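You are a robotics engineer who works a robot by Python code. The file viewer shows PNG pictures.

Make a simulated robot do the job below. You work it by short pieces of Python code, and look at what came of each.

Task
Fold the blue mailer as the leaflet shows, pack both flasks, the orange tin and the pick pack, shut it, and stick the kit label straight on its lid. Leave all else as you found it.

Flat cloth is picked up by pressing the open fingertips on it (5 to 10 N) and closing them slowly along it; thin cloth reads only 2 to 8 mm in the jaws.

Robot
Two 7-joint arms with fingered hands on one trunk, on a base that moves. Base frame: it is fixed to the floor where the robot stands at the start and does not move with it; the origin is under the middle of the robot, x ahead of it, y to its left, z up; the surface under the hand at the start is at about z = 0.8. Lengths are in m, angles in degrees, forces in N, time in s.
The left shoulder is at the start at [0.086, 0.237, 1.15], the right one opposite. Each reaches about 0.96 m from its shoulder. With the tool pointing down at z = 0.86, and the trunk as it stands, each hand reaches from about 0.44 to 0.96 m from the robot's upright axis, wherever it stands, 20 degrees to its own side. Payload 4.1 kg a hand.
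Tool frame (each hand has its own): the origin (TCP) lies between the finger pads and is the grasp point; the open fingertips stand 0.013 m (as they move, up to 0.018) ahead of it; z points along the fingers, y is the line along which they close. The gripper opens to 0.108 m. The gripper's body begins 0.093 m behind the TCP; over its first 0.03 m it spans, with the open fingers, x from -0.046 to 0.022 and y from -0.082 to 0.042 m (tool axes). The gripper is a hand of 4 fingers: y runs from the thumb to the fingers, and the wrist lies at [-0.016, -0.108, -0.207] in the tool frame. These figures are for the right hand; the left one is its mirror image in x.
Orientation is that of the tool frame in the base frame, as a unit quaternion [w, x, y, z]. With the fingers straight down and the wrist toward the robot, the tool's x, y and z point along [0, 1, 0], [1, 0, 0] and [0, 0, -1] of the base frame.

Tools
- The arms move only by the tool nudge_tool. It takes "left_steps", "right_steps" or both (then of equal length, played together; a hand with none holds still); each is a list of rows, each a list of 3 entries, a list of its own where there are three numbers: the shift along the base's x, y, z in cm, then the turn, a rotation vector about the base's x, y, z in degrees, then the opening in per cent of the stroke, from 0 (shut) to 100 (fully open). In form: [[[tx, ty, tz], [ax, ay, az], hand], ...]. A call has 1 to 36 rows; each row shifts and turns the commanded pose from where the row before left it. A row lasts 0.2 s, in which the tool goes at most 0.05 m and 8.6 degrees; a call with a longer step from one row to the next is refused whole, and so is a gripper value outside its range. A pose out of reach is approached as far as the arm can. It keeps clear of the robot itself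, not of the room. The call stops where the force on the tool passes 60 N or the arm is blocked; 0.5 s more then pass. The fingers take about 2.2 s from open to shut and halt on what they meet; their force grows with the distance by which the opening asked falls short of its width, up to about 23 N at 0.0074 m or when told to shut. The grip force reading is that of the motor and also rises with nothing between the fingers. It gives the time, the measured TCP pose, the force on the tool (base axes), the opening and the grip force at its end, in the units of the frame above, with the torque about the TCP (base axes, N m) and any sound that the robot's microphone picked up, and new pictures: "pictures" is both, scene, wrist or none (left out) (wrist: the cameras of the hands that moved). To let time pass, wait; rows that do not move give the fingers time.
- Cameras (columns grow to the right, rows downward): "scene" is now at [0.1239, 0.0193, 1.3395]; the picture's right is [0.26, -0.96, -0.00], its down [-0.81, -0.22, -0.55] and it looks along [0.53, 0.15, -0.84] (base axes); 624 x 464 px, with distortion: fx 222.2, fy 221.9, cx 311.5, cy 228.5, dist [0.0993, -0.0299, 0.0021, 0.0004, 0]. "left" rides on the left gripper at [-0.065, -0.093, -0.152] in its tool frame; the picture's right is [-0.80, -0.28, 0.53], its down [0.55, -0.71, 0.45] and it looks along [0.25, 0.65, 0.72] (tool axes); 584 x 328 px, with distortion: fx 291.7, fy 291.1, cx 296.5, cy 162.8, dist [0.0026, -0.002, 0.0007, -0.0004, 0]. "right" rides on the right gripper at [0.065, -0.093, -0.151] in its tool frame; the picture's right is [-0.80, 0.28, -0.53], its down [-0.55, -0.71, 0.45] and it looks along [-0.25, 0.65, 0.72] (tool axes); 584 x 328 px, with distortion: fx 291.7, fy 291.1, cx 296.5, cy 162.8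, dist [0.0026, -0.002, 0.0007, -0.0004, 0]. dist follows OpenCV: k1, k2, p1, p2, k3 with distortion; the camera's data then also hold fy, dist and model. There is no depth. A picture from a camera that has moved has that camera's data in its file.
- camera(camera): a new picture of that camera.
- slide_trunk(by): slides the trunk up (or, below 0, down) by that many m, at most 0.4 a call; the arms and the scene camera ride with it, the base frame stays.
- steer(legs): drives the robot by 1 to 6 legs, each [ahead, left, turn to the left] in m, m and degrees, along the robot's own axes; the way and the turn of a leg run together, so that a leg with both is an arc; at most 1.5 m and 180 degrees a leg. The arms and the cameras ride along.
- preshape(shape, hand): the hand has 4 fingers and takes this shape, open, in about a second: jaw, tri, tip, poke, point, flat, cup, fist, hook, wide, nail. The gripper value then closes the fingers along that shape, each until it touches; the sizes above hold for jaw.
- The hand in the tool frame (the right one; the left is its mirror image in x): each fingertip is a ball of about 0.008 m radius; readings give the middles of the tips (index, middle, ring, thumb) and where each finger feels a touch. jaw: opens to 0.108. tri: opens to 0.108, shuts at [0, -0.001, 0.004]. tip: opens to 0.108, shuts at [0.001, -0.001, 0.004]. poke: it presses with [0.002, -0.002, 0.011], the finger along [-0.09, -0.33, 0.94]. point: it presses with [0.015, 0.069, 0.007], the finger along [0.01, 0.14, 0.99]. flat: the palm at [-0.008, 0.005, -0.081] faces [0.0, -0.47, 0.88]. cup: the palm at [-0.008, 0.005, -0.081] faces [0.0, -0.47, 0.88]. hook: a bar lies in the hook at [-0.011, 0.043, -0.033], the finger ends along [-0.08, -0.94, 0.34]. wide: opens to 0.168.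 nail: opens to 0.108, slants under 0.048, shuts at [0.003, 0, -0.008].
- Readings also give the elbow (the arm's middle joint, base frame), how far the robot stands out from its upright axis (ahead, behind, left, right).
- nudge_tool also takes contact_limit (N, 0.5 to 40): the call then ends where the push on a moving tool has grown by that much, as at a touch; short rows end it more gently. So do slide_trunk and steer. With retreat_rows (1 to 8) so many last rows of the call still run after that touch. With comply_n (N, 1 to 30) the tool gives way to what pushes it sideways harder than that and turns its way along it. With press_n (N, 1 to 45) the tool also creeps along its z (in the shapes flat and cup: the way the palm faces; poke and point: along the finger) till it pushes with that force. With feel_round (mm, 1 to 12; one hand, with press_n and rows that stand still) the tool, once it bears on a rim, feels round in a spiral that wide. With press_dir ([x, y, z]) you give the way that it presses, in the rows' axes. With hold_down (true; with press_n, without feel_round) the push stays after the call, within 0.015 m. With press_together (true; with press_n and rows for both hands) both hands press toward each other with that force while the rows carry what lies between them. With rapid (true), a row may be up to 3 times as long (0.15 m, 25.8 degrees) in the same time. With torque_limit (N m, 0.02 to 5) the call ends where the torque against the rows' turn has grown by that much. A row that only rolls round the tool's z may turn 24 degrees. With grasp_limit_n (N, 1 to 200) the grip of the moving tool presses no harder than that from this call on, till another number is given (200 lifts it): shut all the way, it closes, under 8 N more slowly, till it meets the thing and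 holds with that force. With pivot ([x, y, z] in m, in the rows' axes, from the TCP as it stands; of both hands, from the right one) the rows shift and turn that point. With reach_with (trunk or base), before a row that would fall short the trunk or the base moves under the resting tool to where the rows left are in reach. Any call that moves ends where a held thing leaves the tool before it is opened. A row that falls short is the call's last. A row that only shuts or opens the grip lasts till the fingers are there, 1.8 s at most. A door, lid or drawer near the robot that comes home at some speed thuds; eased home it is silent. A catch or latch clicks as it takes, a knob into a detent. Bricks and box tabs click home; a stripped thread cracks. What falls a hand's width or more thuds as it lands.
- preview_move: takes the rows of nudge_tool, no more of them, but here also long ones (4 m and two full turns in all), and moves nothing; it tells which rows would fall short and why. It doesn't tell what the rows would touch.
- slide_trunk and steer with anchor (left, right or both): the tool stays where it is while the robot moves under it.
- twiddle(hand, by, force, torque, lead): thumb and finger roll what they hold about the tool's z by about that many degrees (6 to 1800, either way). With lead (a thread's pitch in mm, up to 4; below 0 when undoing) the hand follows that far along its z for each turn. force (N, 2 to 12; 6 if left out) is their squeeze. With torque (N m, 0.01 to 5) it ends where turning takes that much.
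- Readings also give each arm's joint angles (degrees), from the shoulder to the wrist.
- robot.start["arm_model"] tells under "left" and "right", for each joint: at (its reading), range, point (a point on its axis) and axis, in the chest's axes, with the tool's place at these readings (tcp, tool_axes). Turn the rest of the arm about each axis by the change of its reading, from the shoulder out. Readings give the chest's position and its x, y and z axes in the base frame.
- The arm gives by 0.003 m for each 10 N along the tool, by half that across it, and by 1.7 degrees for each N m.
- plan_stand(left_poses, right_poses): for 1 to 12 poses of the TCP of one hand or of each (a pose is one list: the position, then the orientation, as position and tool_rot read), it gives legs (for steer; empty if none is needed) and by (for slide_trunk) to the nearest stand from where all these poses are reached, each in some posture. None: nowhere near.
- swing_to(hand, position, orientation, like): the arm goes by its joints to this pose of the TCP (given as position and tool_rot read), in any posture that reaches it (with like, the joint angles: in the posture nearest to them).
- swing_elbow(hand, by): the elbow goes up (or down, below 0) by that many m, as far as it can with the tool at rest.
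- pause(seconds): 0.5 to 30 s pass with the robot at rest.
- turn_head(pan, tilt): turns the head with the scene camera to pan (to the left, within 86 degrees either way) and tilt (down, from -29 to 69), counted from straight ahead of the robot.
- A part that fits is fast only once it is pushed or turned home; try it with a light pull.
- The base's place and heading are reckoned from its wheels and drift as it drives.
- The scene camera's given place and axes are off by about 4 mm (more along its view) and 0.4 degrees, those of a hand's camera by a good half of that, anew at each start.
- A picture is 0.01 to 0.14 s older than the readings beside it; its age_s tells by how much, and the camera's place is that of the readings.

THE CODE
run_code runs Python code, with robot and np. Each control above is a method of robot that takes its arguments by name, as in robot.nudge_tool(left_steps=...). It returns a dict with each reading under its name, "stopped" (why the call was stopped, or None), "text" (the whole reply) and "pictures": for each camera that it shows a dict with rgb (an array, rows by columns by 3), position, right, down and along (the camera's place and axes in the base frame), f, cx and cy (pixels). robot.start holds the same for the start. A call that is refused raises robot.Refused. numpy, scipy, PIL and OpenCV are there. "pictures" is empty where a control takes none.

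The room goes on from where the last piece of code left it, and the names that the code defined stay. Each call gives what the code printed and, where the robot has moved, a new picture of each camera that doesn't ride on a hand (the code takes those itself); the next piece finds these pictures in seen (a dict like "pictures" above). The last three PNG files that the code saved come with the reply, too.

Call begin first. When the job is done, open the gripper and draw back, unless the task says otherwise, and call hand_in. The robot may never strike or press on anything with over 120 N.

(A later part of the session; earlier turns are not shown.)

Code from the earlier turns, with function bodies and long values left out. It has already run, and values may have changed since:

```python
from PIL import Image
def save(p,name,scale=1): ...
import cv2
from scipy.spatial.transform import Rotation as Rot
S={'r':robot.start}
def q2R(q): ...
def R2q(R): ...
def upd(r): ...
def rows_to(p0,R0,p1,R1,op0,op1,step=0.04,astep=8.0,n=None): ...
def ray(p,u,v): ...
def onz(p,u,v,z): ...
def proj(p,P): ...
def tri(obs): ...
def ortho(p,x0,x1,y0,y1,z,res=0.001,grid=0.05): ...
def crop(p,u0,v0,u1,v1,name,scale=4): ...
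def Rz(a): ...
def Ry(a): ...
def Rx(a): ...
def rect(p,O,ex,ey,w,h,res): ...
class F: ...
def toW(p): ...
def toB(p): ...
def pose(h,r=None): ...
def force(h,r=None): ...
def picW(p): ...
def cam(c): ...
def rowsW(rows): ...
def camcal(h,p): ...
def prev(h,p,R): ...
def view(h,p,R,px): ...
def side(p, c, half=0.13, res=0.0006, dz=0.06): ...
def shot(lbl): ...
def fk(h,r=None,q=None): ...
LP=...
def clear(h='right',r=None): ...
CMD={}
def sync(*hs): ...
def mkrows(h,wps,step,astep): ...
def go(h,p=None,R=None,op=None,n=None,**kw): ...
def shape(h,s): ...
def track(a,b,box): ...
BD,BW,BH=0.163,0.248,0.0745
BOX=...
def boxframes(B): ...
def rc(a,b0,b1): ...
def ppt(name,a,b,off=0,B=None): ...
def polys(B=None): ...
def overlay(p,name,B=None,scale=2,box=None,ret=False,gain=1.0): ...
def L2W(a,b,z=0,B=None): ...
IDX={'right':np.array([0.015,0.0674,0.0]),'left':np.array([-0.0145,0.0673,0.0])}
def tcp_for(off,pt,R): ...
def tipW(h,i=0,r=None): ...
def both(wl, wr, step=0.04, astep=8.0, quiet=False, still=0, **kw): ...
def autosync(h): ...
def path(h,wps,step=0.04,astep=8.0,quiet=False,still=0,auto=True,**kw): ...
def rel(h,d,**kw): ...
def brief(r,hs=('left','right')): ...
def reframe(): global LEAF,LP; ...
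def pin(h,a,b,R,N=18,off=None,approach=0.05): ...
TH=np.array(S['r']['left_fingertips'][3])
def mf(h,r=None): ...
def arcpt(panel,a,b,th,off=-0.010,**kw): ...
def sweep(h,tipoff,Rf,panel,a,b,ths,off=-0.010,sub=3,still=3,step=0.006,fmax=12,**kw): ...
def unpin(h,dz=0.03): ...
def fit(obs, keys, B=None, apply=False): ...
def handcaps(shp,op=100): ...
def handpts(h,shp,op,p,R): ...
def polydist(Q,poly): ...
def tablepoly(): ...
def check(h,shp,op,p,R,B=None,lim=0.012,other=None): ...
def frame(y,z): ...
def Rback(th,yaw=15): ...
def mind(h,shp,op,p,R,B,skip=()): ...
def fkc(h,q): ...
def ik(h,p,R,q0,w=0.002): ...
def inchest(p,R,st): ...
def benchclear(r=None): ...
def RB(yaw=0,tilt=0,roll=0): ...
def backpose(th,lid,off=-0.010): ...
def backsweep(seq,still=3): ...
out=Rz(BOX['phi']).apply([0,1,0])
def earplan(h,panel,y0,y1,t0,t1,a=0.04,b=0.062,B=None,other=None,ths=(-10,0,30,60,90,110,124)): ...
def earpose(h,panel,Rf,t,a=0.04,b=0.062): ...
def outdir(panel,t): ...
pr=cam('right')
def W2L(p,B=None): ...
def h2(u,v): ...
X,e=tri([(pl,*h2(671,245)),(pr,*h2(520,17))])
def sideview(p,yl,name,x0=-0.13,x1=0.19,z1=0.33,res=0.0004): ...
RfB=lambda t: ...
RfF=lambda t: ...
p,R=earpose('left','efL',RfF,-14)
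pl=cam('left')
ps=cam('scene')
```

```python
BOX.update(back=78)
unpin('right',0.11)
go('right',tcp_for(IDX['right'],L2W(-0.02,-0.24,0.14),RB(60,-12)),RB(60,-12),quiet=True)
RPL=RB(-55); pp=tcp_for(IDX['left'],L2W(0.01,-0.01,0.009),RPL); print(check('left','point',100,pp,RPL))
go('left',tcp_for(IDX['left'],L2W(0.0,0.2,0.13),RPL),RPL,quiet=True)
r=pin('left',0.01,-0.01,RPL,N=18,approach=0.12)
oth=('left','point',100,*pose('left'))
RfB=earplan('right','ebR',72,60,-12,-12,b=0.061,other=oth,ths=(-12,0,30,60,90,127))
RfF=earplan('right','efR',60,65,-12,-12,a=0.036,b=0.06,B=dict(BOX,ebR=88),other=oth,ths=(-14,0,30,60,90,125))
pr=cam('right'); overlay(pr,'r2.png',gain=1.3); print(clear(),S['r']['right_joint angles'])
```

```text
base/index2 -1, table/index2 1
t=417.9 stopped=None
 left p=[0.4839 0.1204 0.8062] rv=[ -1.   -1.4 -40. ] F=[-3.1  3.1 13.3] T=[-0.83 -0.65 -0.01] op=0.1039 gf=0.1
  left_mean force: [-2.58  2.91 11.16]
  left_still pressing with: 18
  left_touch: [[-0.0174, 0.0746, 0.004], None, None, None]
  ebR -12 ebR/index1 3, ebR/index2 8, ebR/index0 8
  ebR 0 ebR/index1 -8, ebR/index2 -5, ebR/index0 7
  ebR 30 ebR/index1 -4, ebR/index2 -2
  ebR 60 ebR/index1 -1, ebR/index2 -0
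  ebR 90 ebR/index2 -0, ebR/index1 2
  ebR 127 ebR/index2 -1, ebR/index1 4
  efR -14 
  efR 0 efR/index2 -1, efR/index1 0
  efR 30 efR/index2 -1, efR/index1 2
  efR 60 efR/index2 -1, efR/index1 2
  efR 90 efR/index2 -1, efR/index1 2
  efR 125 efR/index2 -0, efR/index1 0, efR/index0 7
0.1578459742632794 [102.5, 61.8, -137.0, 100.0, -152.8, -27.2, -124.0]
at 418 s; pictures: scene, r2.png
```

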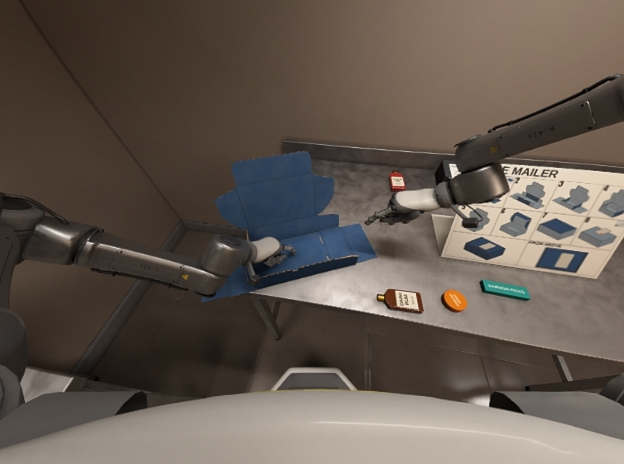

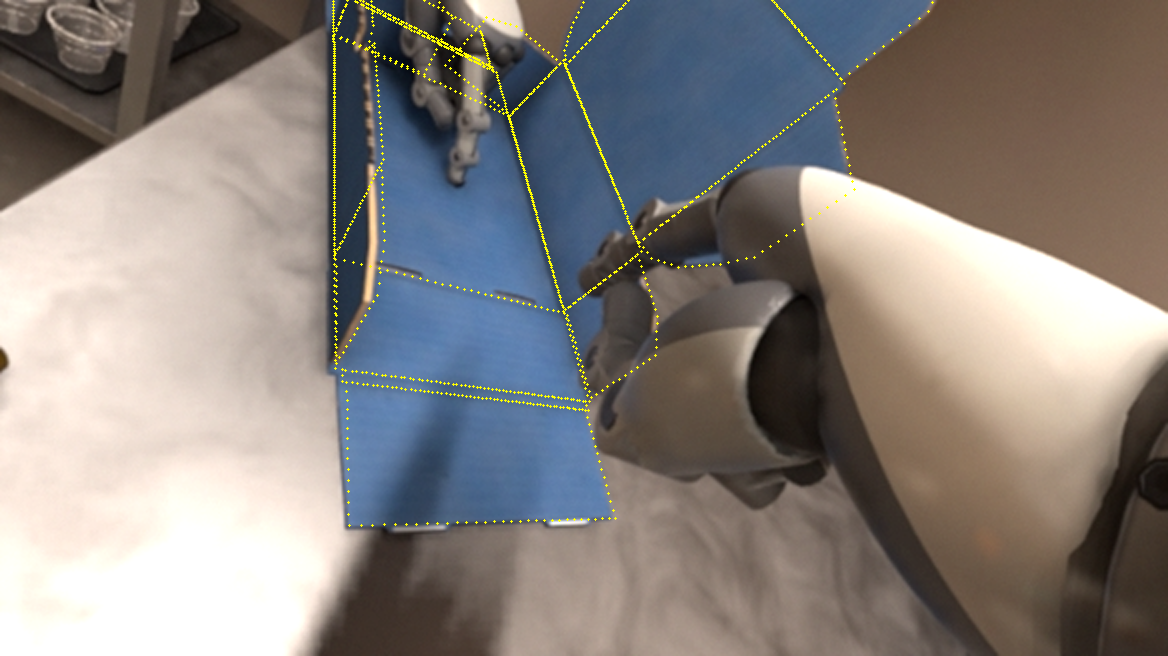

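```python
ps=cam('scene'); print(LP[0],proj(ps,LP[[0,14,360,374]]))
print(fk('right'))
def safego(h,p,R,n=4,lim=0.095,**kw):
    autosync(h); p0,R0=CMD[h]; rv=(R*R0.inv()).as_rotvec()
    for s in np.linspace(0,1,n+1)[1:]:
        r=go(h,p0+(np.array(p)-p0)*s,Rot.from_rotvec(rv*s)*R0,quiet=True,auto=False,**kw)
        c=clear() if h=='right' else benchclear()
        if c<lim or r['stopped'] or 'out of reach' in r['text']: print('halt',s,c); return False
    print('clear %.3f'%c, r[h+'_joint angles']); return True
RfB=lambda t:RB(np.interp(t,[0,120],[72,55]),-5)
p,R=earpose('right','ebR',RfB,-20,b=0.061)
print(check('right','point',100,p,R))
ok=safego('right',p+outdir('ebR',0)*0.04+[0,0,0.03],R,n=4)
print(fk('right'))
```

```text
[ 0.6627 -0.4523  1.068 ] [[474.9844 164.1414]
 [441.2792 256.8396]
 [662.0788 184.3325]
 [597.8505 281.2871]]
[[ 0.0714 -0.1687  1.2608]
 [ 0.0923 -0.2345  1.2861]
 [ 0.1719 -0.3067  1.3269]
 [ 0.3773 -0.466   1.3995]
 [ 0.4549 -0.4432  1.3245]
 [ 0.5226 -0.3816  1.1094]
 [ 0.5334 -0.3416  1.0732]
 [ 0.5458 -0.2343  0.9289]]
ebR/index1 11
clear 0.153 [92.4, 33.7, -134.3, 58.0, -163.8, -47.0, -109.0]
[[ 0.0718 -0.1671  1.2615]
 [ 0.0933 -0.234   1.2832]
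 [ 0.2032 -0.2642  1.2973]
 [ 0.4671 -0.3204  1.3034]
 [ 0.5635 -0.3093  1.2508]
 [ 0.6988 -0.2997  1.0605]
 [ 0.7007 -0.2632  1.0194]
 [ 0.6893 -0.1743  0.863 ]]
at 422 s; pictures: scene
```

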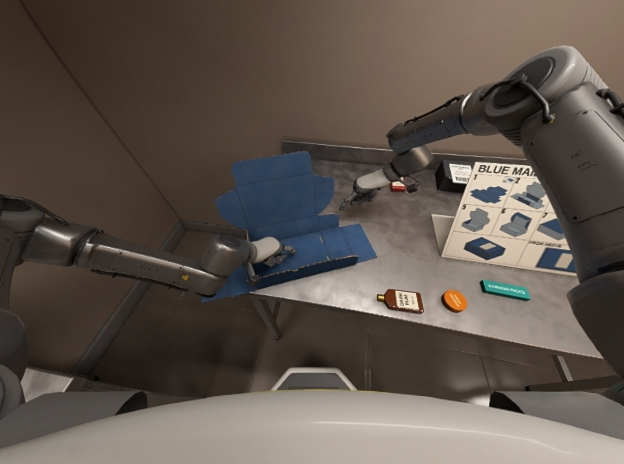

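```python
def prevpath(h,wps):
    rows,end,op=mkrows(h,wps,1,360)
    r=robot.preview_move(**{h+'_steps':rowsW(rows)}); return r['text'].split('\n'+h+' fingertips')[0]
t=prevpath('right',[earpose('right','ebR',RfB,t,b=0.061) for t in(-20,0,20,40,60,80,100,127,100,60)]); print(t)
if 'every row' in t:
    go('right',p,R,quiet=True,step=0.02)
    r=sweep('right',IDX['right'],RfB,'ebR',0.04,0.061,[-20,15,50,90,126],sub=5,step=0.008,still=3)
    r=sweep('right',IDX['right'],RfB,'ebR',0.04,0.061,[126,60],sub=6,step=0.012,still=2)
    BOX['ebR']=88; pr=cam('right'); overlay(pr,'r2.png',gain=1.3); print(clear(),S['r']['right_joint angles'])
```

```text
every row is in reach
ebR -20: F=[-0.1 -0.2  0.1] Fn=0.20 Fv=0.11 touch=None  
ebR 15: F=[ 0.3  0.1 -0.2] Fn=-0.36 Fv=-0.15 touch=[[0.0218, 0.0626, -0.0227], None, None, None]  
ebR 50: F=[ 0.8 -0.8 -0.3] Fn=-1.15 Fv=0.13 touch=[[0.0205, 0.0743, -0.0036], None, None, None]  
ebR 90: F=[ 0.5 -0.6  0.6] Fn=-0.69 Fv=-0.24 touch=[[0.0191, 0.0744, -0.0041], None, None, None]  
ebR 126: F=[-0.2 -0.7  0.3] Fn=-0.75 Fv=0.03 touch=[[0.0103, 0.0754, 0.0062], None, None, None]  
ebR 126: F=[-0.3 -0.5  0.8] Fn=-0.66 Fv=0.26 touch=[[0.0113, 0.0756, 0.0069], None, None, None]  
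ebR 60: F=[-0.1  0.2 -0.1] Fn=0.23 Fv=-0.06 touch=None  
0.1920068334354265 [96.0, 40.2, -134.5, 85.8, -149.7, -22.0, -120.3]
at 439 s; pictures: scene, r2.png
```

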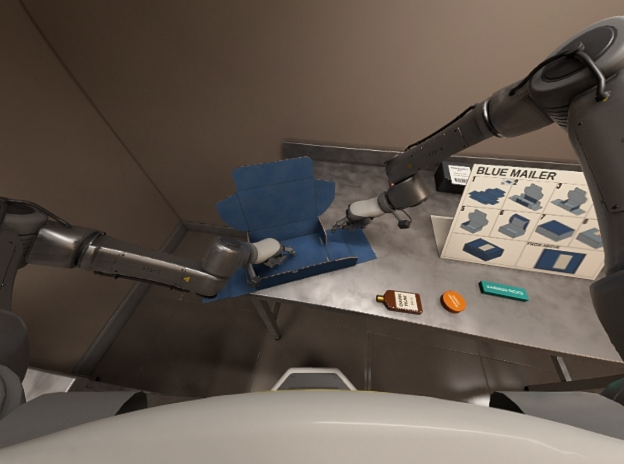

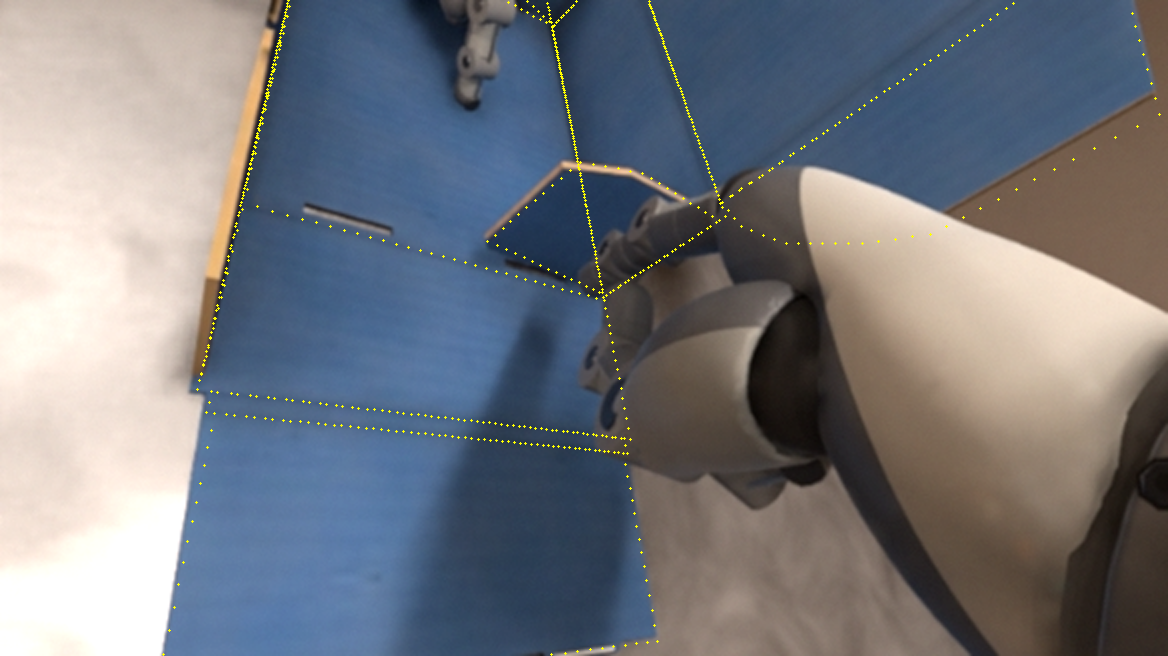

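```python
BOX.update(back=80,ebR=89)
RfF=lambda t:RB(np.interp(t,[0,120],[55,62]),-8)
p,R=earpose('right','efR',RfF,-16,a=0.036,b=0.06)
wps=[(tcp_for(IDX['right'],L2W(0.0,-0.24,0.06),R),R),(tcp_for(IDX['right'],L2W(-0.115,-0.24,0.06),R),R),(p,R)]
t=prevpath('right',wps+[earpose('right','efR',RfF,t,a=0.036,b=0.06) for t in(0,30,60,90,125,60)]); print(t)
if 'every row' in t:
    path('right',wps,step=0.025)
    r=sweep('right',IDX['right'],RfF,'efR',0.036,0.06,[-16,15,50,90,124],sub=5,step=0.008,still=3)
    r=sweep('right',IDX['right'],RfF,'efR',0.036,0.06,[124,60],sub=6,step=0.012,still=2)
    BOX['efR']=88
    go('right',tcp_for(IDX['right'],L2W(0.01,-0.21,0.10),RB(62,-8)),RB(62,-8),quiet=True,still=2)
    pr=cam('right'); overlay(pr,'r2.png',gain=1.3); print(clear(),S['r']['right_joint angles'])
    ps=cam('scene'); overlay(ps,'a.png',scale=4,box=(170,120,430,330),gain=1.3)
```

```text
every row is in reach
t=441.8 stopped=None
 right p=[ 0.4424 -0.194   0.8305] rv=[ 4.8 -6.6 70.3] F=[-0.3  0.2  0.1] T=[-0.04 -0.   -0.06] op=0.1036 gf=0.0 leaf=0.23
  left_still pressing with: 18
  left_touch: [[-0.0169, 0.0724, 0.0061], None, None, None]
efR -16: F=[-0.2  0.1 -0.2] Fn=-0.16 Fv=-0.14 touch=None  
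efR 15: F=[-0.5 -0.3  0.1] Fn=-0.55 Fv=-0.01 touch=[[0.0119, 0.0742, 0.0062], None, None, None]  
efR 50: F=[-0.5 -0.8 -0.1] Fn=-0.90 Fv=-0.12 touch=[[0.0113, 0.0745, 0.006], None, None, None]  
efR 90: F=[ 0.3 -0.5 -0.1] Fn=-0.54 Fv=0.14 touch=[[0.0195, 0.0741, 0.0044], None, None, None]  
efR 124: F=[ 0.3 -0.5 -0.1] Fn=-0.56 Fv=-0.24 touch=[[0.0203, 0.074, 0.0036], None, None, None]  
efR 124: F=[ 0.5 -0.3 -0.2] Fn=-0.61 Fv=0.08 touch=[[0.02, 0.0741, 0.0058], None, None, None]  
efR 60: F=[-0.2 -0.2 -0.1] Fn=-0.28 Fv=-0.09 touch=None  
0.1522976021588018 [99.1, 49.8, -137.6, 91.2, -148.2, -27.0, -125.1]
at 454 s; pictures: scene, r2.png, a.png
```

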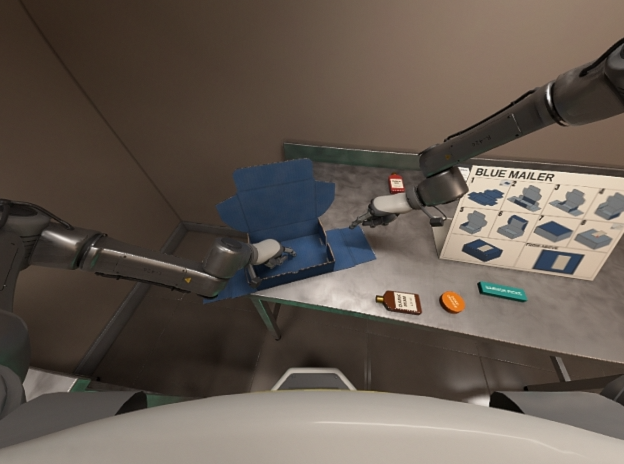

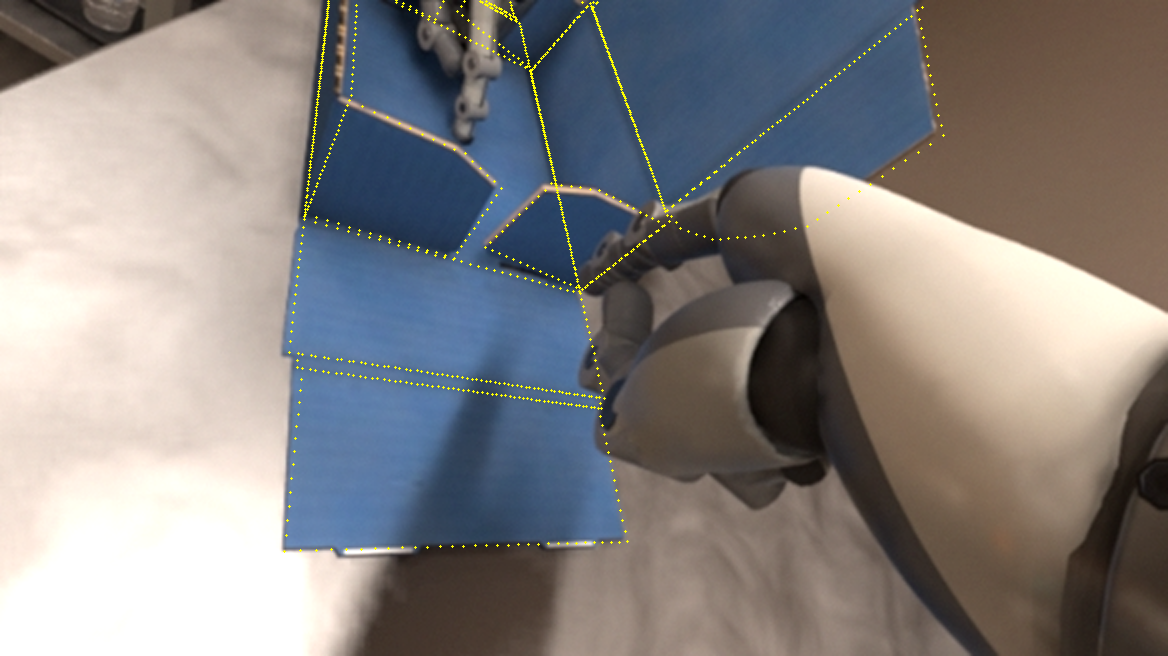

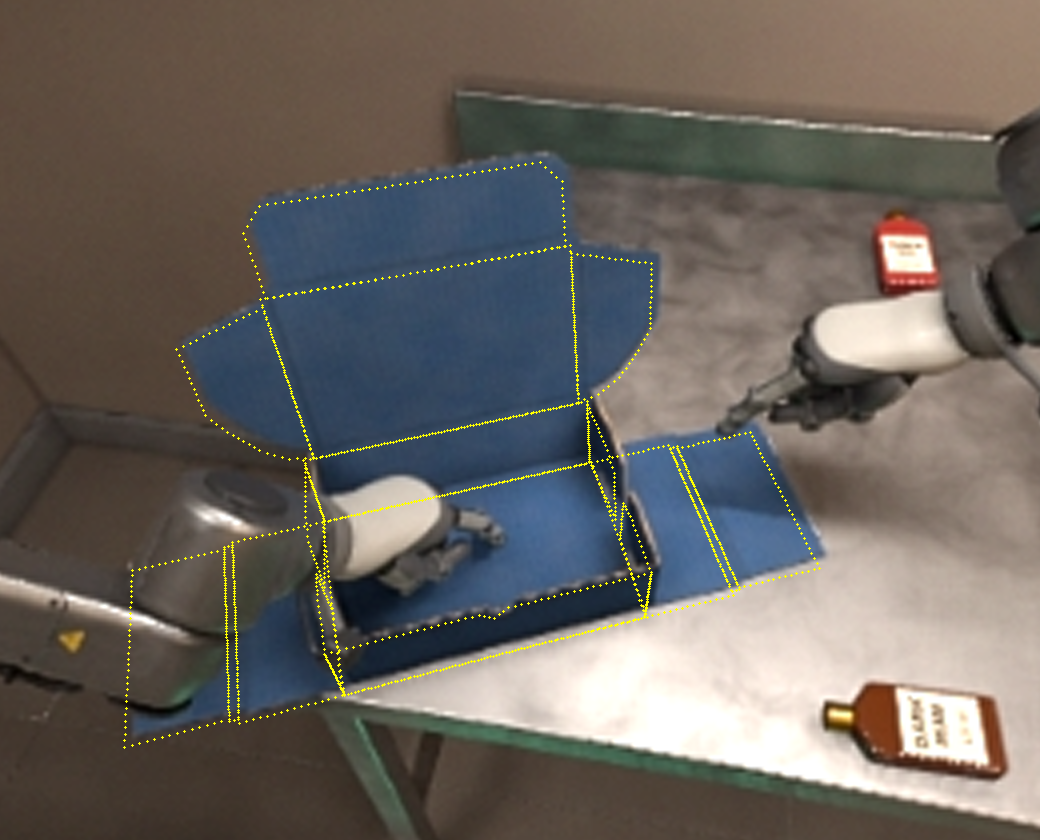

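```python
BOX.update(back=81,front=89)
unpin('left',0.115)
go('left',tcp_for(IDX['left'],L2W(0.0,0.26,0.14),RB(-70,-10)),RB(-70,-10),quiet=True)
RP=RB(55); print(check('right','point',100,tcp_for(IDX['right'],L2W(0.012,-0.022,0.009),RP),RP))
go('right',tcp_for(IDX['right'],L2W(0.0,-0.19,0.125),RP),RP,quiet=True)
r=pin('right',0.012,-0.022,RP,N=20,approach=0.12)
shape('left','nail')
RT=RB(-88,-40)
def sidept(k,s,f,a=0,b=0.058,off=-0.010):
    return ppt('i'+k,a,b,off,dict(BOX,**{'s'+k:s,'p'+k:f/2,'i'+k:f/2}))
go('left',tcp_for(TH,L2W(0,0.34,0.08),RT),RT,op=43,quiet=True,still=3)
go('left',tcp_for(TH,L2W(0,0.335,-0.018),RT),RT,quiet=True)
go('left',tcp_for(TH,L2W(0,0.30,-0.018),RT),RT,step=0.015,still=2); print(benchclear(),W2L(tipW('left',3)),W2L(tipW('left',0)))
pl=cam('left'); overlay(pl,'r1.png',gain=1.3); pr=cam('right'); overlay(pr,'r2.png',gain=1.3)
for s,f in[(0,0),(30,18),(60,20),(90,20),(90,40)]:
    B=dict(BOX,sL=s,pL=f/2,iL=f/2); print(s,f,check('left','nail',43,tcp_for(TH,sidept('L',s,f),RT),RT,B,lim=0.006,other=('right','point',100,*pose('right'))))
```

```text
base/index2 -1, table/index2 1, ebR/ring2 6, efR/thumb0 8, ebR/ring1 11
t=465.2 stopped=None
 right p=[ 0.5205 -0.0145  0.8052] rv=[ 2.  -1.8 69.6] F=[-2.3 -6.6 18. ] T=[ 1.33 -0.15  0.09] op=0.0000 gf=0.0 leaf=0.28
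  right_mean force: [-0.82 -4.88 13.33]
  right_still pressing with: 20
  right_touch: [[0.0173, 0.0723, 0.0047], None, None, None]
t=471.6 stopped=None
 left p=[0.4422 0.3333 0.7948] rv=[-25.1 -34.4 -69.9] F=[0.4 0.2 0.7] T=[ 0.03 -0.01  0.01] op=0.0461 gf=0.1
  left_mean force: [ 0.01 -0.19 -0.23]
  right_still pressing with: 20
  right_touch: [[0.0172, 0.0708, 0.0053], None, None, None]
0.18154450573492487 [ 0.0006  0.3002 -0.0188] [0.0007 0.252  0.0189]
0 0 iL/thumb2 -1, iL/thumb1 1
30 18 iL/thumb2 -1
60 20 iL/thumb2 -1
90 20 iL/thumb2 -1
90 40 iL/thumb2 -1
at 472 s; pictures: scene, r1.png, r2.png
```

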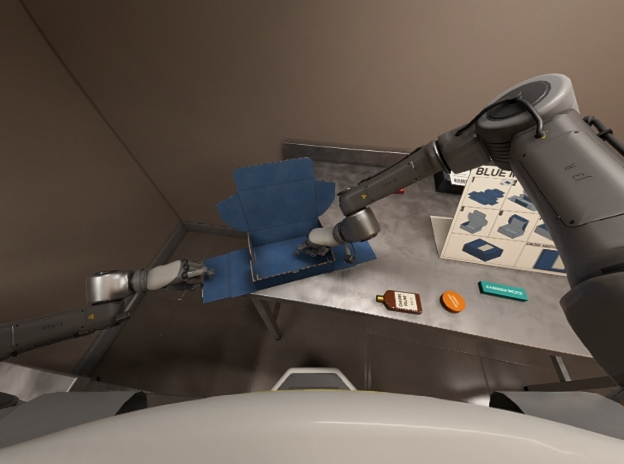

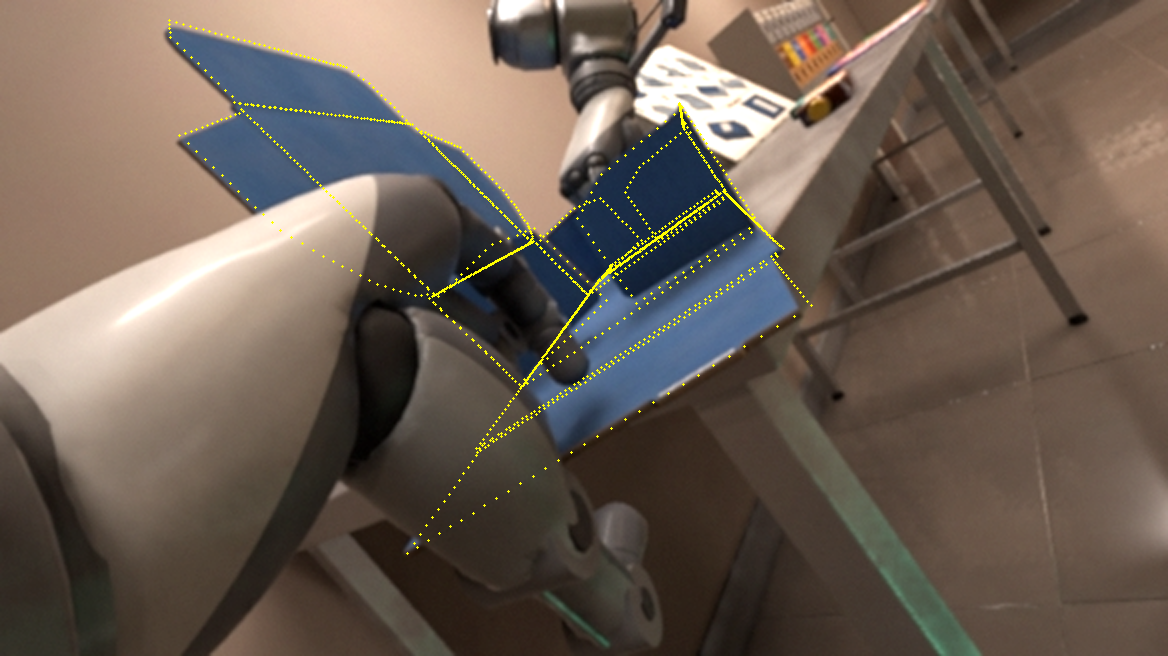

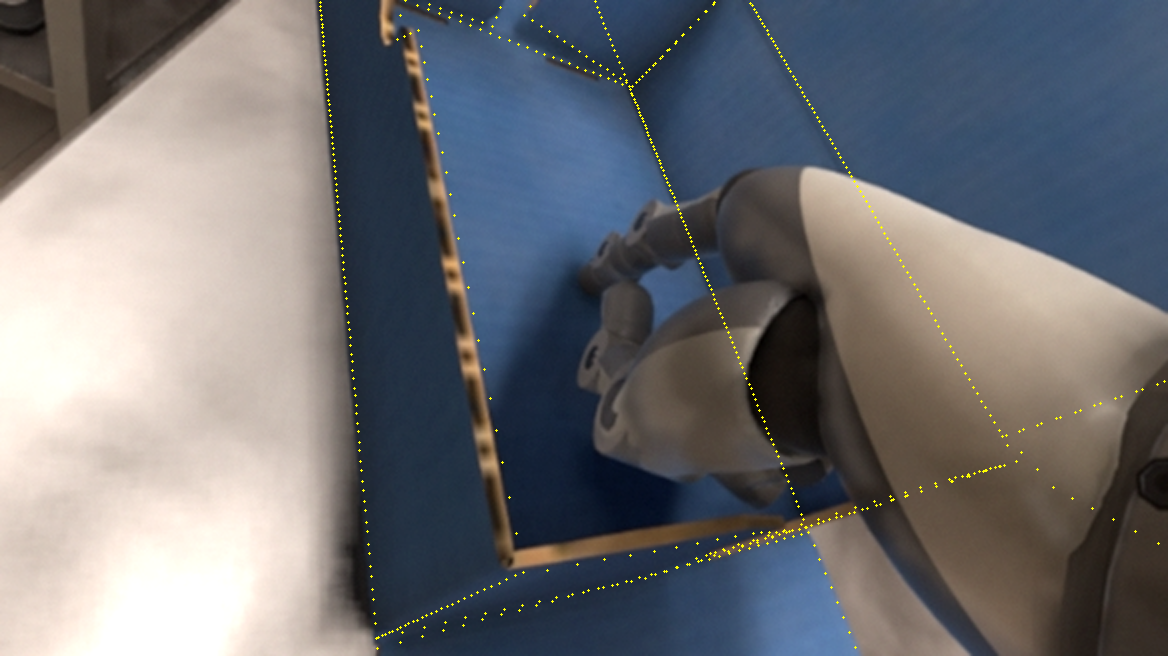

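```python
def sounds(r):
    return [l for l in r['text'].split('\n') if any(w in l.lower() for w in('sound','click','heard','thud','microphone'))]
def sidesweep(h,k,seq,posef,still=3,fmax=9):
    for i,sf in enumerate(seq[1:]):
        a=np.array(seq[i],float); b=np.array(sf,float); n=int(max(1,abs(b-a).sum()/5))
        r=path(h,[posef(*x) for x in np.linspace(a,b,n+1)[1:]],step=0.010,astep=5,quiet=True,still=still,auto=False)
        f=Rz(BOX['phi']).inv().apply(mf(h)); print(sf,'Floc',np.round(f,1),r.get(h+'_touch'),'op %.4f'%r[h+'_opening'],'clr %.2f'%(benchclear() if h=='left' else clear()),sounds(r) or '',r['stopped'] or '')
        if r['stopped'] or np.linalg.norm(f)>fmax or 'out of reach' in r['text']: break
    return r
pf=lambda s,f:(tcp_for(TH,sidept('L',s,f,b=0.056),RT),RT)
go('left',tcp_for(TH,L2W(0,0.263,-0.018),RT),RT,step=0.012,quiet=True)
r=sidesweep('left','L',[(-3,0),(0,0),(15,10),(35,18),(60,20),(80,20),(89,25)],pf)
B=dict(BOX,sL=89,pL=12,iL=12)
pl=cam('left'); overlay(pl,'r1.png',B=B,gain=1.3); ps=cam('scene'); overlay(ps,'a.png',B=B,scale=4,box=(170,120,430,330),gain=1.3)
```

```text
(0, 0) Floc [0.  0.1 0.4] None op 0.0461 clr 0.20  
(15, 10) Floc [-0.1 -0.2 -0.8] [None, None, None, [0.0019, -0.0253, -0.0125]] op 0.0462 clr 0.23  
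(35, 18) Floc [-0.2  0.6 -0.9] [None, None, None, [0.0011, -0.0242, -0.0092]] op 0.0462 clr 0.27  
(60, 20) Floc [ 0.   0.6 -0.7] [None, None, None, [0.0039, -0.0251, -0.0032]] op 0.0462 clr 0.30  
(80, 20) Floc [ 0.1  0.8 -0.2] [None, None, None, [0.0047, -0.0256, -0.0001]] op 0.0454 clr 0.31  
(89, 25) Floc [0.2 1.2 0.4] [None, None, None, [-0.003, -0.0278, 0.0]] op 0.0459 clr 0.31
at 485 s; pictures: scene, r1.png, a.png
```

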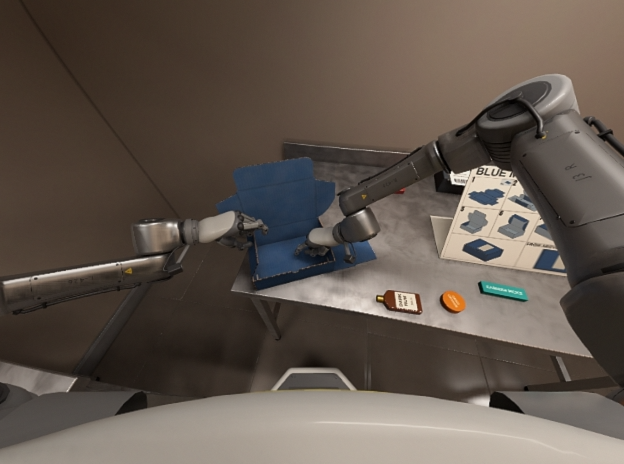

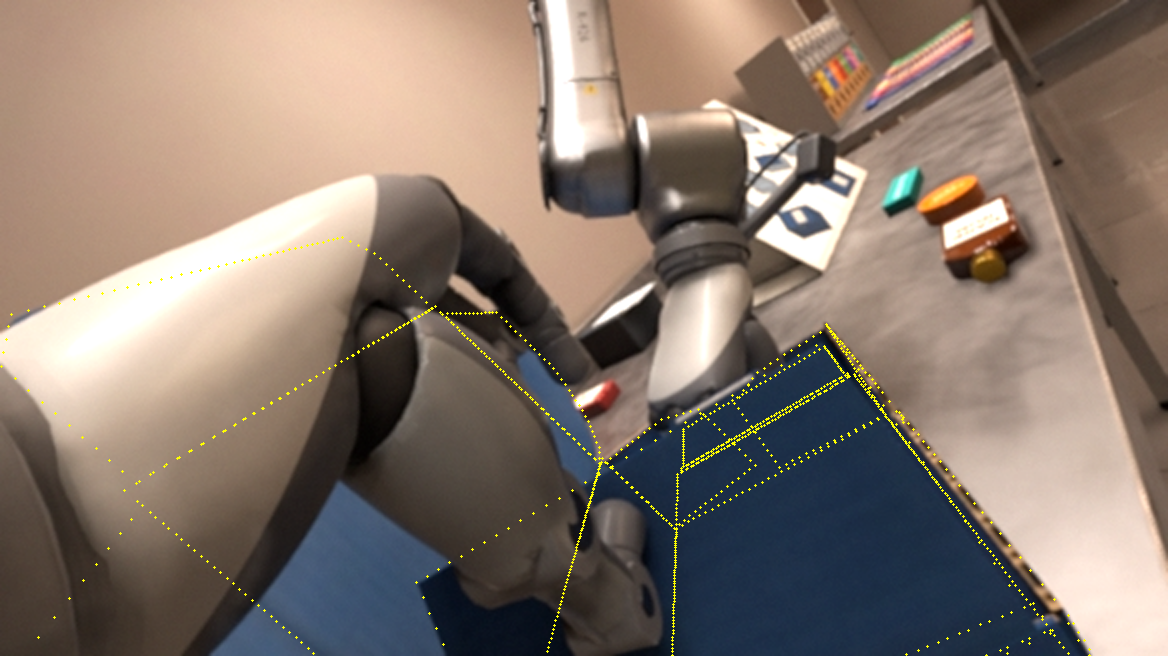

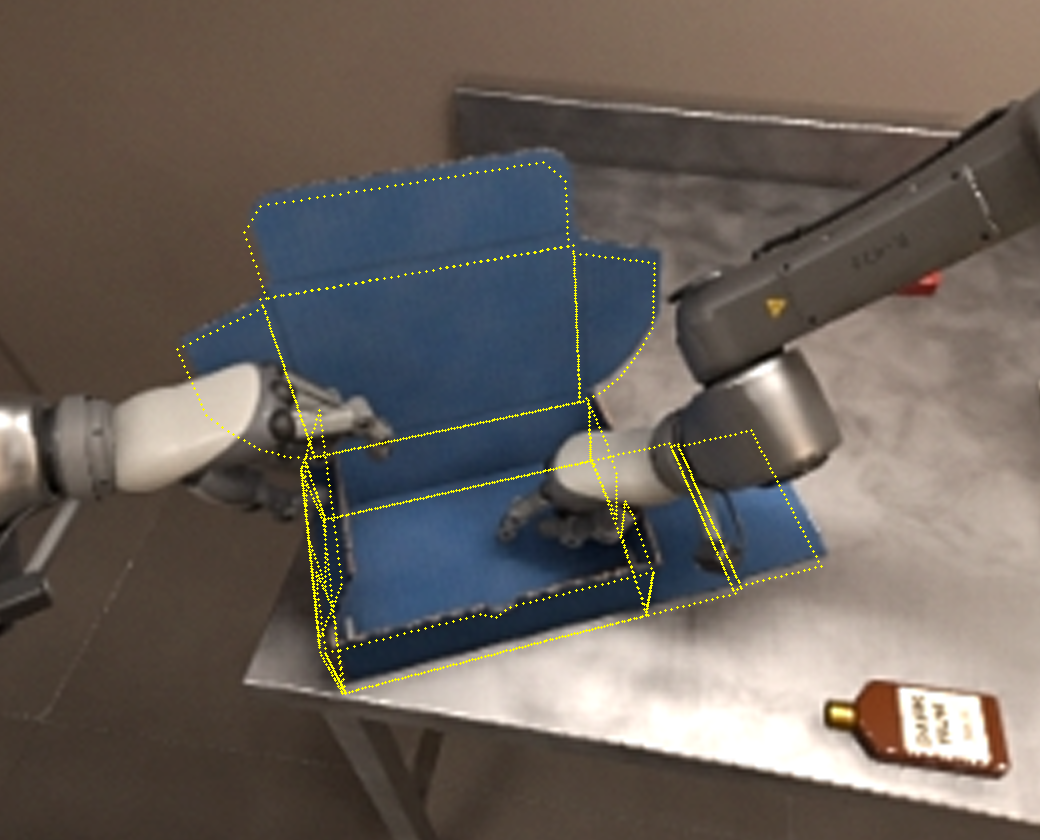

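```python
r=sidesweep('left','L',[(89,25),(70,10),(42,0)],pf,still=2)
rel('left',out*0.04+[0,0,0.01],quiet=True)
pl=cam('left'); overlay(pl,'r1.png',B=dict(BOX,sL=57,pL=0,iL=0),gain=1.3)
def rollpose(h,s,f,xo=-0.005):
    k='L' if h=='left' else 'R'; sg=1 if h=='left' else -1
    b=np.interp(f,[0,120,180],[0.050,0.048,0.043]); tilt=np.interp(s+f,[60,110,170,190,220,245],[-40,-33,-30,-20,-3,4])
    P=W2L(sidept(k,s,f,a=xo,b=b)); R=RB(-90*sg,tilt)
    Dy=(BW/2+0.0108)-sg*P[1]                     # thumb on the outer wall
    D=Dy/np.cos(np.radians(tilt))+np.interp(s+f,[110,150,175],[0.07,0.025,0.0]) if s+f>=110 else 0.10
    op=float(np.clip((min(D,0.10)-0.017)/0.106*100,0,100))
    fo=np.array([0,0.008+0.054*op/100,0.004])
    return tcp_for(fo,L2W(*P),R),R,op
oth=('right','point',100,*pose('right'))
for s,f in[(50,0),(60,5),(89,20),(90,50),(90,70),(90,90),(90,110),(90,130),(90,150),(90,165),(90,180)]:
    p,R,op=rollpose('left',s,f); B=dict(BOX,sL=s,pL=f/2,iL=f/2)
    print(s,f,'op %.0f'%op,W2L(p),check('left','jaw',op,p,R,B,lim=0.003,other=oth))
```

```text
(70, 10) Floc [-0.4  0.3 -0.2] None op 0.0456 clr 0.31  
(42, 0) Floc [-0.5  2.   2.9] [None, [0.0115, 0.0216, -0.0254], None, None] op 0.0455 clr 0.27  
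50 0 op 78 [-0.005   0.2582  0.0682] iL/mid1 -9, iL/mid2 -6, iL/ring1 -4, iL/ring2 -2, iL/index2 -1, iL/index1 1
60 5 op 78 [-0.005   0.2368  0.0863] iL/mid1 -3, iL/mid2 -2, iL/index2 -1, iL/ring2 0, iL/ring1 1
89 20 op 78 [-0.005   0.1618  0.111 ] iL/index2 -1, iL/mid2 -0, iL/ring2 3
90 50 op 68 [-0.005   0.13    0.1037] iL/index2 -1, iL/mid2 -1
90 70 op 61 [-0.005   0.1147  0.0925] iL/index2 -0, iL/mid2 -0
90 90 op 51 [-0.005   0.1044  0.0816] iL/index2 -1, iL/mid2 -1, sL/thumb2 0, efL/thumb2 1
90 110 op 47 [-0.005   0.1032  0.0705] iL/index2 -0, iL/mid2 -0, sL/thumb2 0, efL/thumb2 0, iL/ring2 3
90 130 op 40 [-0.005   0.1051  0.0607] iL/index2 -1, iL/mid2 -1, sL/thumb2 -0, efL/thumb2 -0, sL/thumb1 1, pL/thumb1 2, iL/ring2 2
90 150 op 30 [-0.005   0.1099  0.0505] iL/index2 -0, iL/mid2 -0, efL/thumb2 -0, sL/thumb2 -0, sL/thumb1 0, iL/ring2 2, efL/thumb1 2, pL/thumb1 3
90 165 op 21 [-0.005   0.1148  0.0441] efL/thumb2 -1, iL/mid2 -0, iL/index2 -0, sL/thumb2 -0, efL/thumb1 0, iL/ring2 1, sL/thumb1 1
90 180 op 10 [-0.005   0.1202  0.0399] efL/thumb2 -1, iL/mid2 -1, iL/index2 -0, sL/thumb2 -0, iL/ring2 -0, efL/thumb1 2, iL/index1 2, sL/thumb1 2
at 493 s; pictures: scene, r1.png
```

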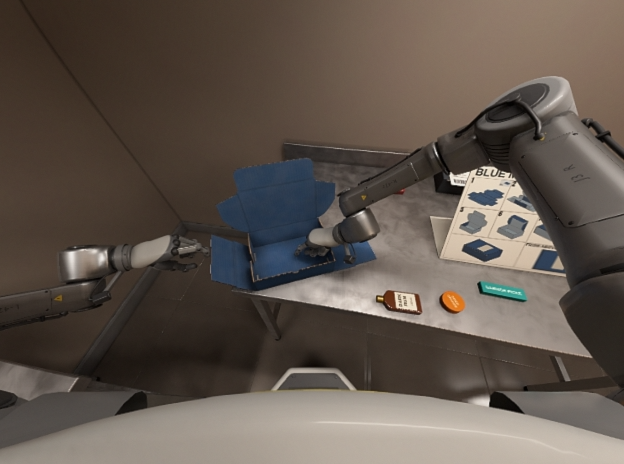

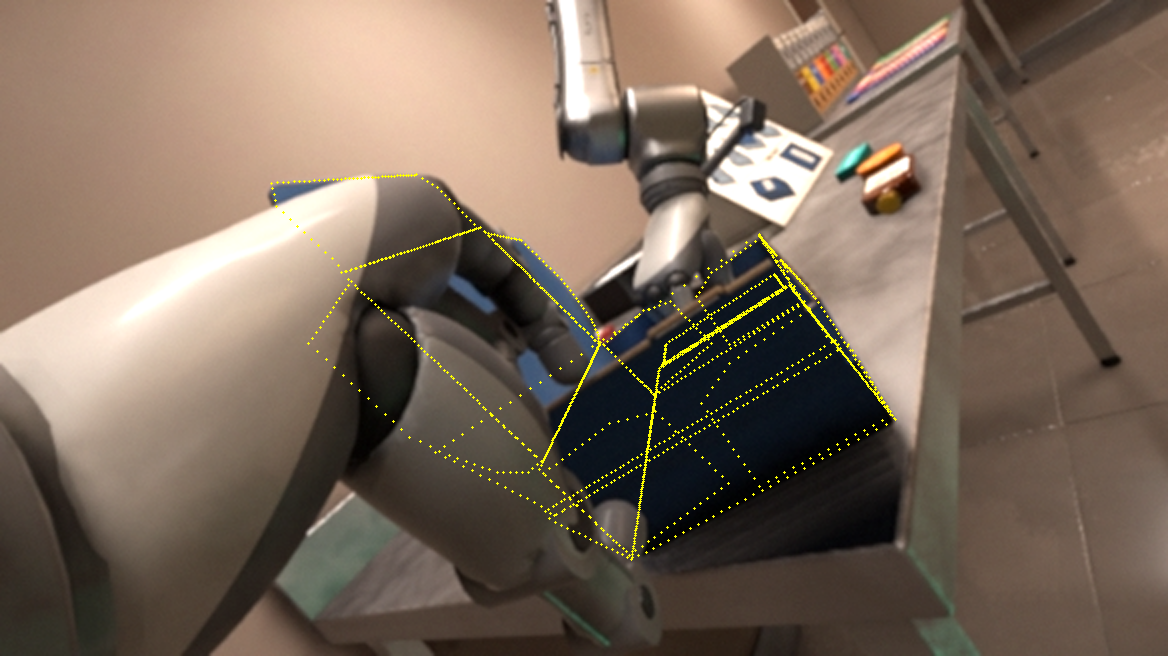

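```python
rel('left',out*0.06+[0,0,0.02],quiet=True)
shape('left','jaw')
pf2=lambda s,f:rollpose('left',s,f)
p,R,op=pf2(40,0)
go('left',p+out*0.04+[0,0,0.03],R,op=op,quiet=True,still=2)
go('left',p+out*0.012,R,step=0.015,quiet=True)
r=sidesweep('left','L',[(40,0),(60,8),(89,22),(90,55),(90,85),(90,110),(90,130)],pf2,still=2)
B=dict(BOX,sL=90,pL=65,iL=65)
pl=cam('left'); overlay(pl,'r1.png',B=B,gain=1.3); pr=cam('right'); overlay(pr,'r2.png',B=B,gain=1.3); ps=cam('scene'); overlay(ps,'a.png',B=B,scale=4,box=(170,120,430,330),gain=1.3)
```

```text
(60, 8) Floc [-0.1 -0.4 -0.3] None op 0.0873 clr 0.26  
(89, 22) Floc [0.2 1.5 0.1] [[-0.0042, 0.0485, 0.0116], None, None, None] op 0.0722 clr 0.31  
(90, 55) Floc [-0.2  1.9  1.1] [[-0.0128, 0.046, 0.0131], [0.0143, 0.0427, 0.0127], None, None] op 0.0702 clr 0.31  
(90, 85) Floc [-0.4  1.4  2.4] [None, [0.0109, 0.0333, 0.0127], None, None] op 0.0553 clr 0.31  
(90, 110) Floc [0.2 0.3 3.4] [None, [0.009, 0.031, 0.0126], None, None] op 0.0510 clr 0.37  
(90, 130) Floc [-0.6  0.7  2.4] [[-0.0091, 0.0235, 0.0082], [0.0059, 0.0277, 0.0125], None, [0.0014, -0.0211, 0.0029]] op 0.0431 clr 0.44
at 510 s; pictures: scene, r1.png, r2.png, a.png
```

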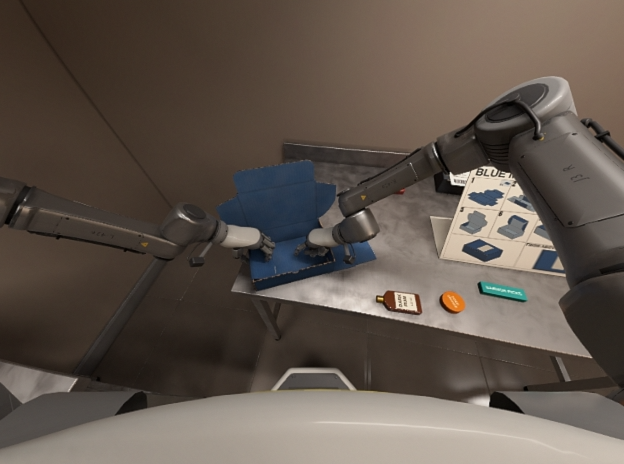

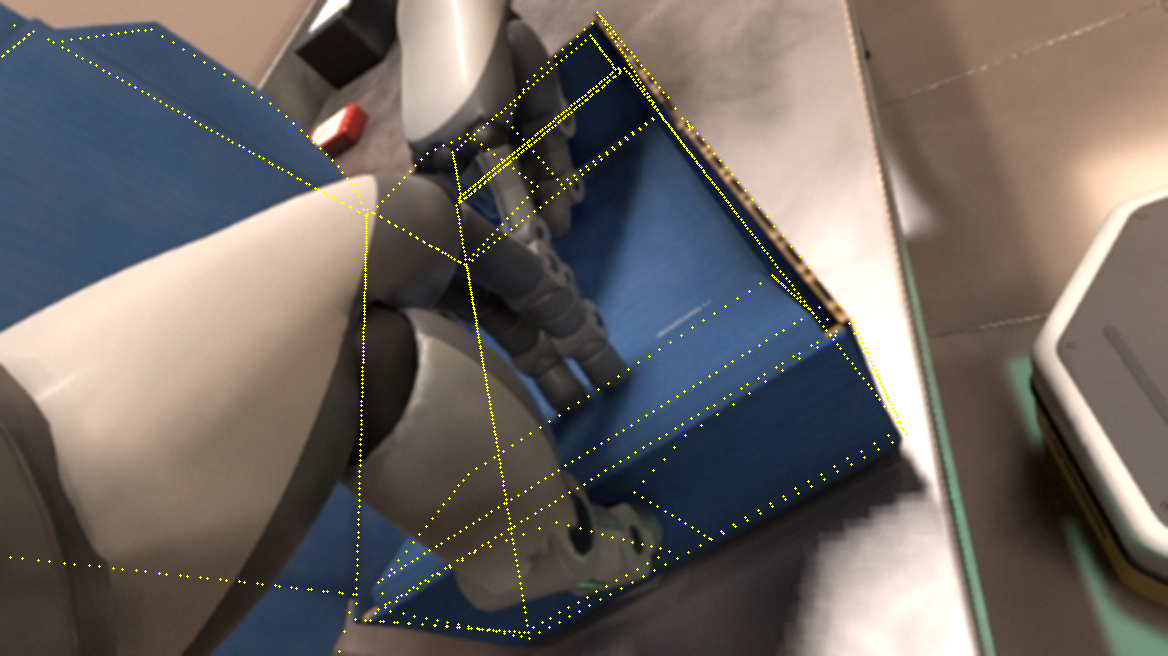

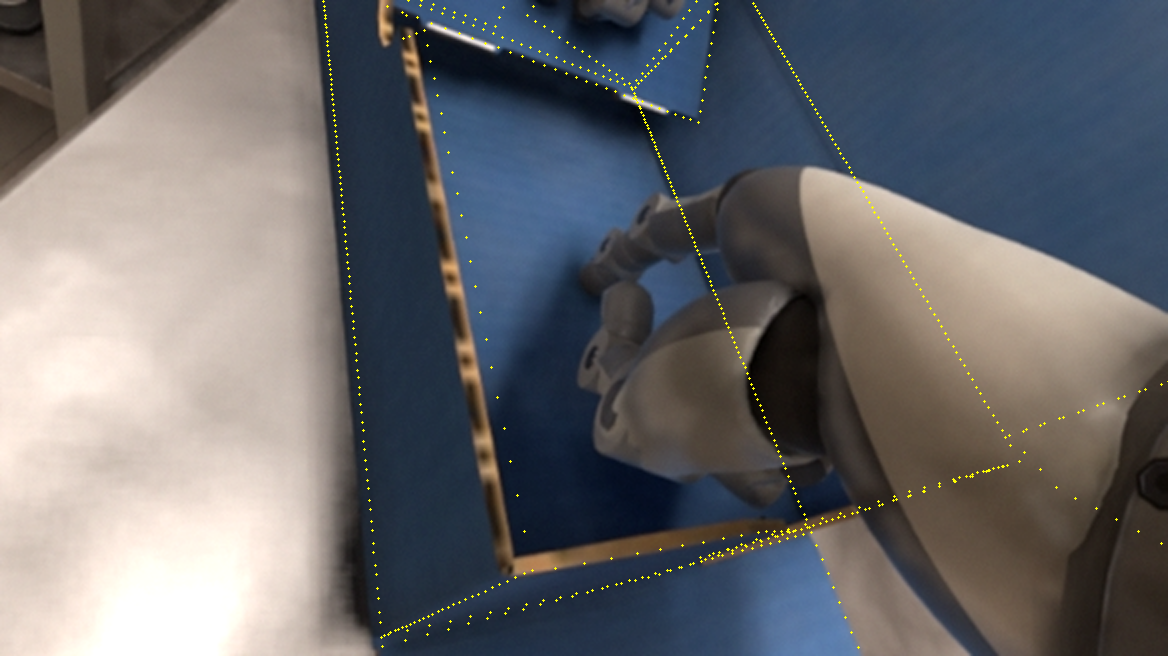

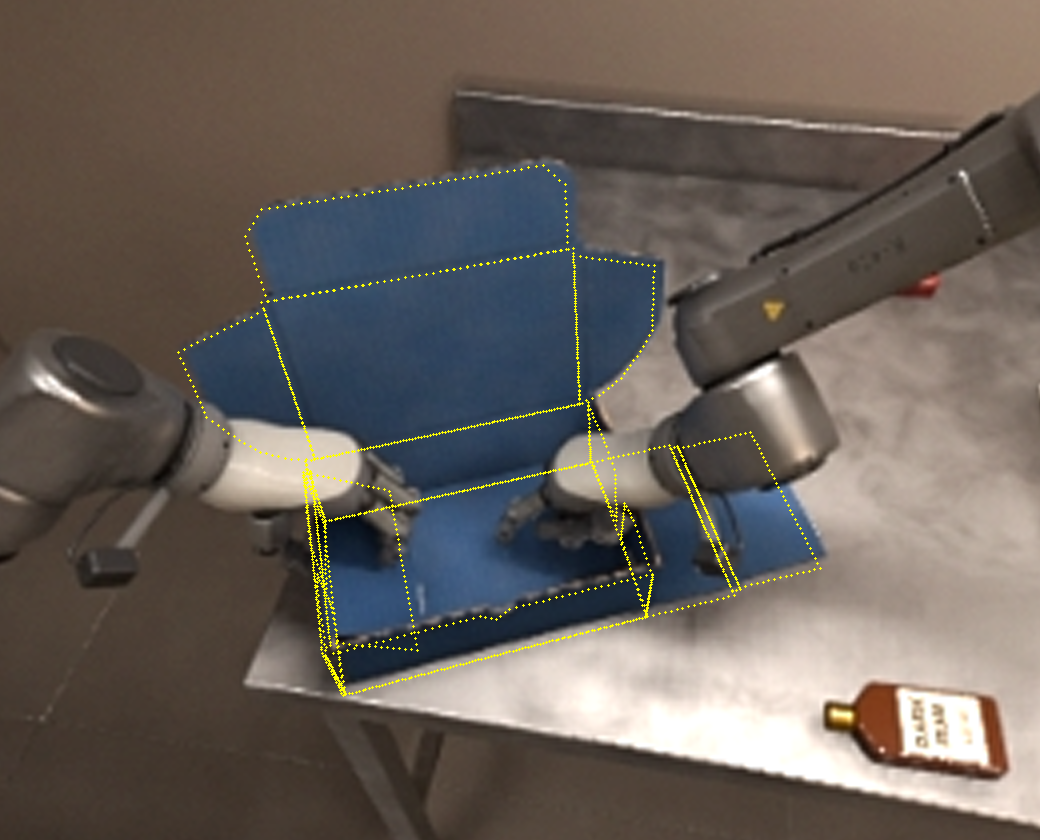

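```python
go('left',n=1,grasp_limit_n=200,quiet=True,auto=False)
r=sidesweep('left','L',[(90,130),(90,150),(90,165),(90,180)],pf2,still=3)
print(r['left_grip_force']); print(r['text'][-300:])
B=dict(BOX,sL=90,pL=90,iL=90)
pl=cam('left'); overlay(pl,'r1.png',B=B,gain=1.3); pr=cam('right'); overlay(pr,'r2.png',B=B,gain=1.3); ps=cam('scene'); overlay(ps,'a.png',B=B,scale=4,box=(170,120,430,330),gain=1.3)
```

```text
(90, 150) Floc [1.3 1.2 5.1] [[-0.0087, 0.0169, 0.0074], [0.0062, 0.0212, 0.0121], [0.0268, 0.0148, 0.0039], [0.0009, -0.0174, 0.0026]] op 0.0324 clr 0.46  
(90, 165) Floc [ 1.5  2.2 10.2] [[-0.0091, 0.0133, 0.0061], [0.007, 0.0158, 0.0099], [0.0271, 0.0124, 0.0017], [0.0003, -0.0133, 0.0021]] op 0.0257 clr 0.46  
12.0
-140.0]
trunk travel left (down, up): [-0.777, 0.163]
robot x, y, heading: [-0.2204, 0.0617, 31.6]
stands out: [0.598, 0.289, 0.576, 0.398]
chest position: [-0.2141, 0.0646, 1.2728]
chest axes: [[0.8535, 0.5211, -0.0019], [-0.5211, 0.8535, -0.0005], [0.0014, 0.0014, 1.0]]
head pan, tilt: [0.0, 52.1]
at 514 s; pictures: scene, r1.png, r2.png, a.png
```

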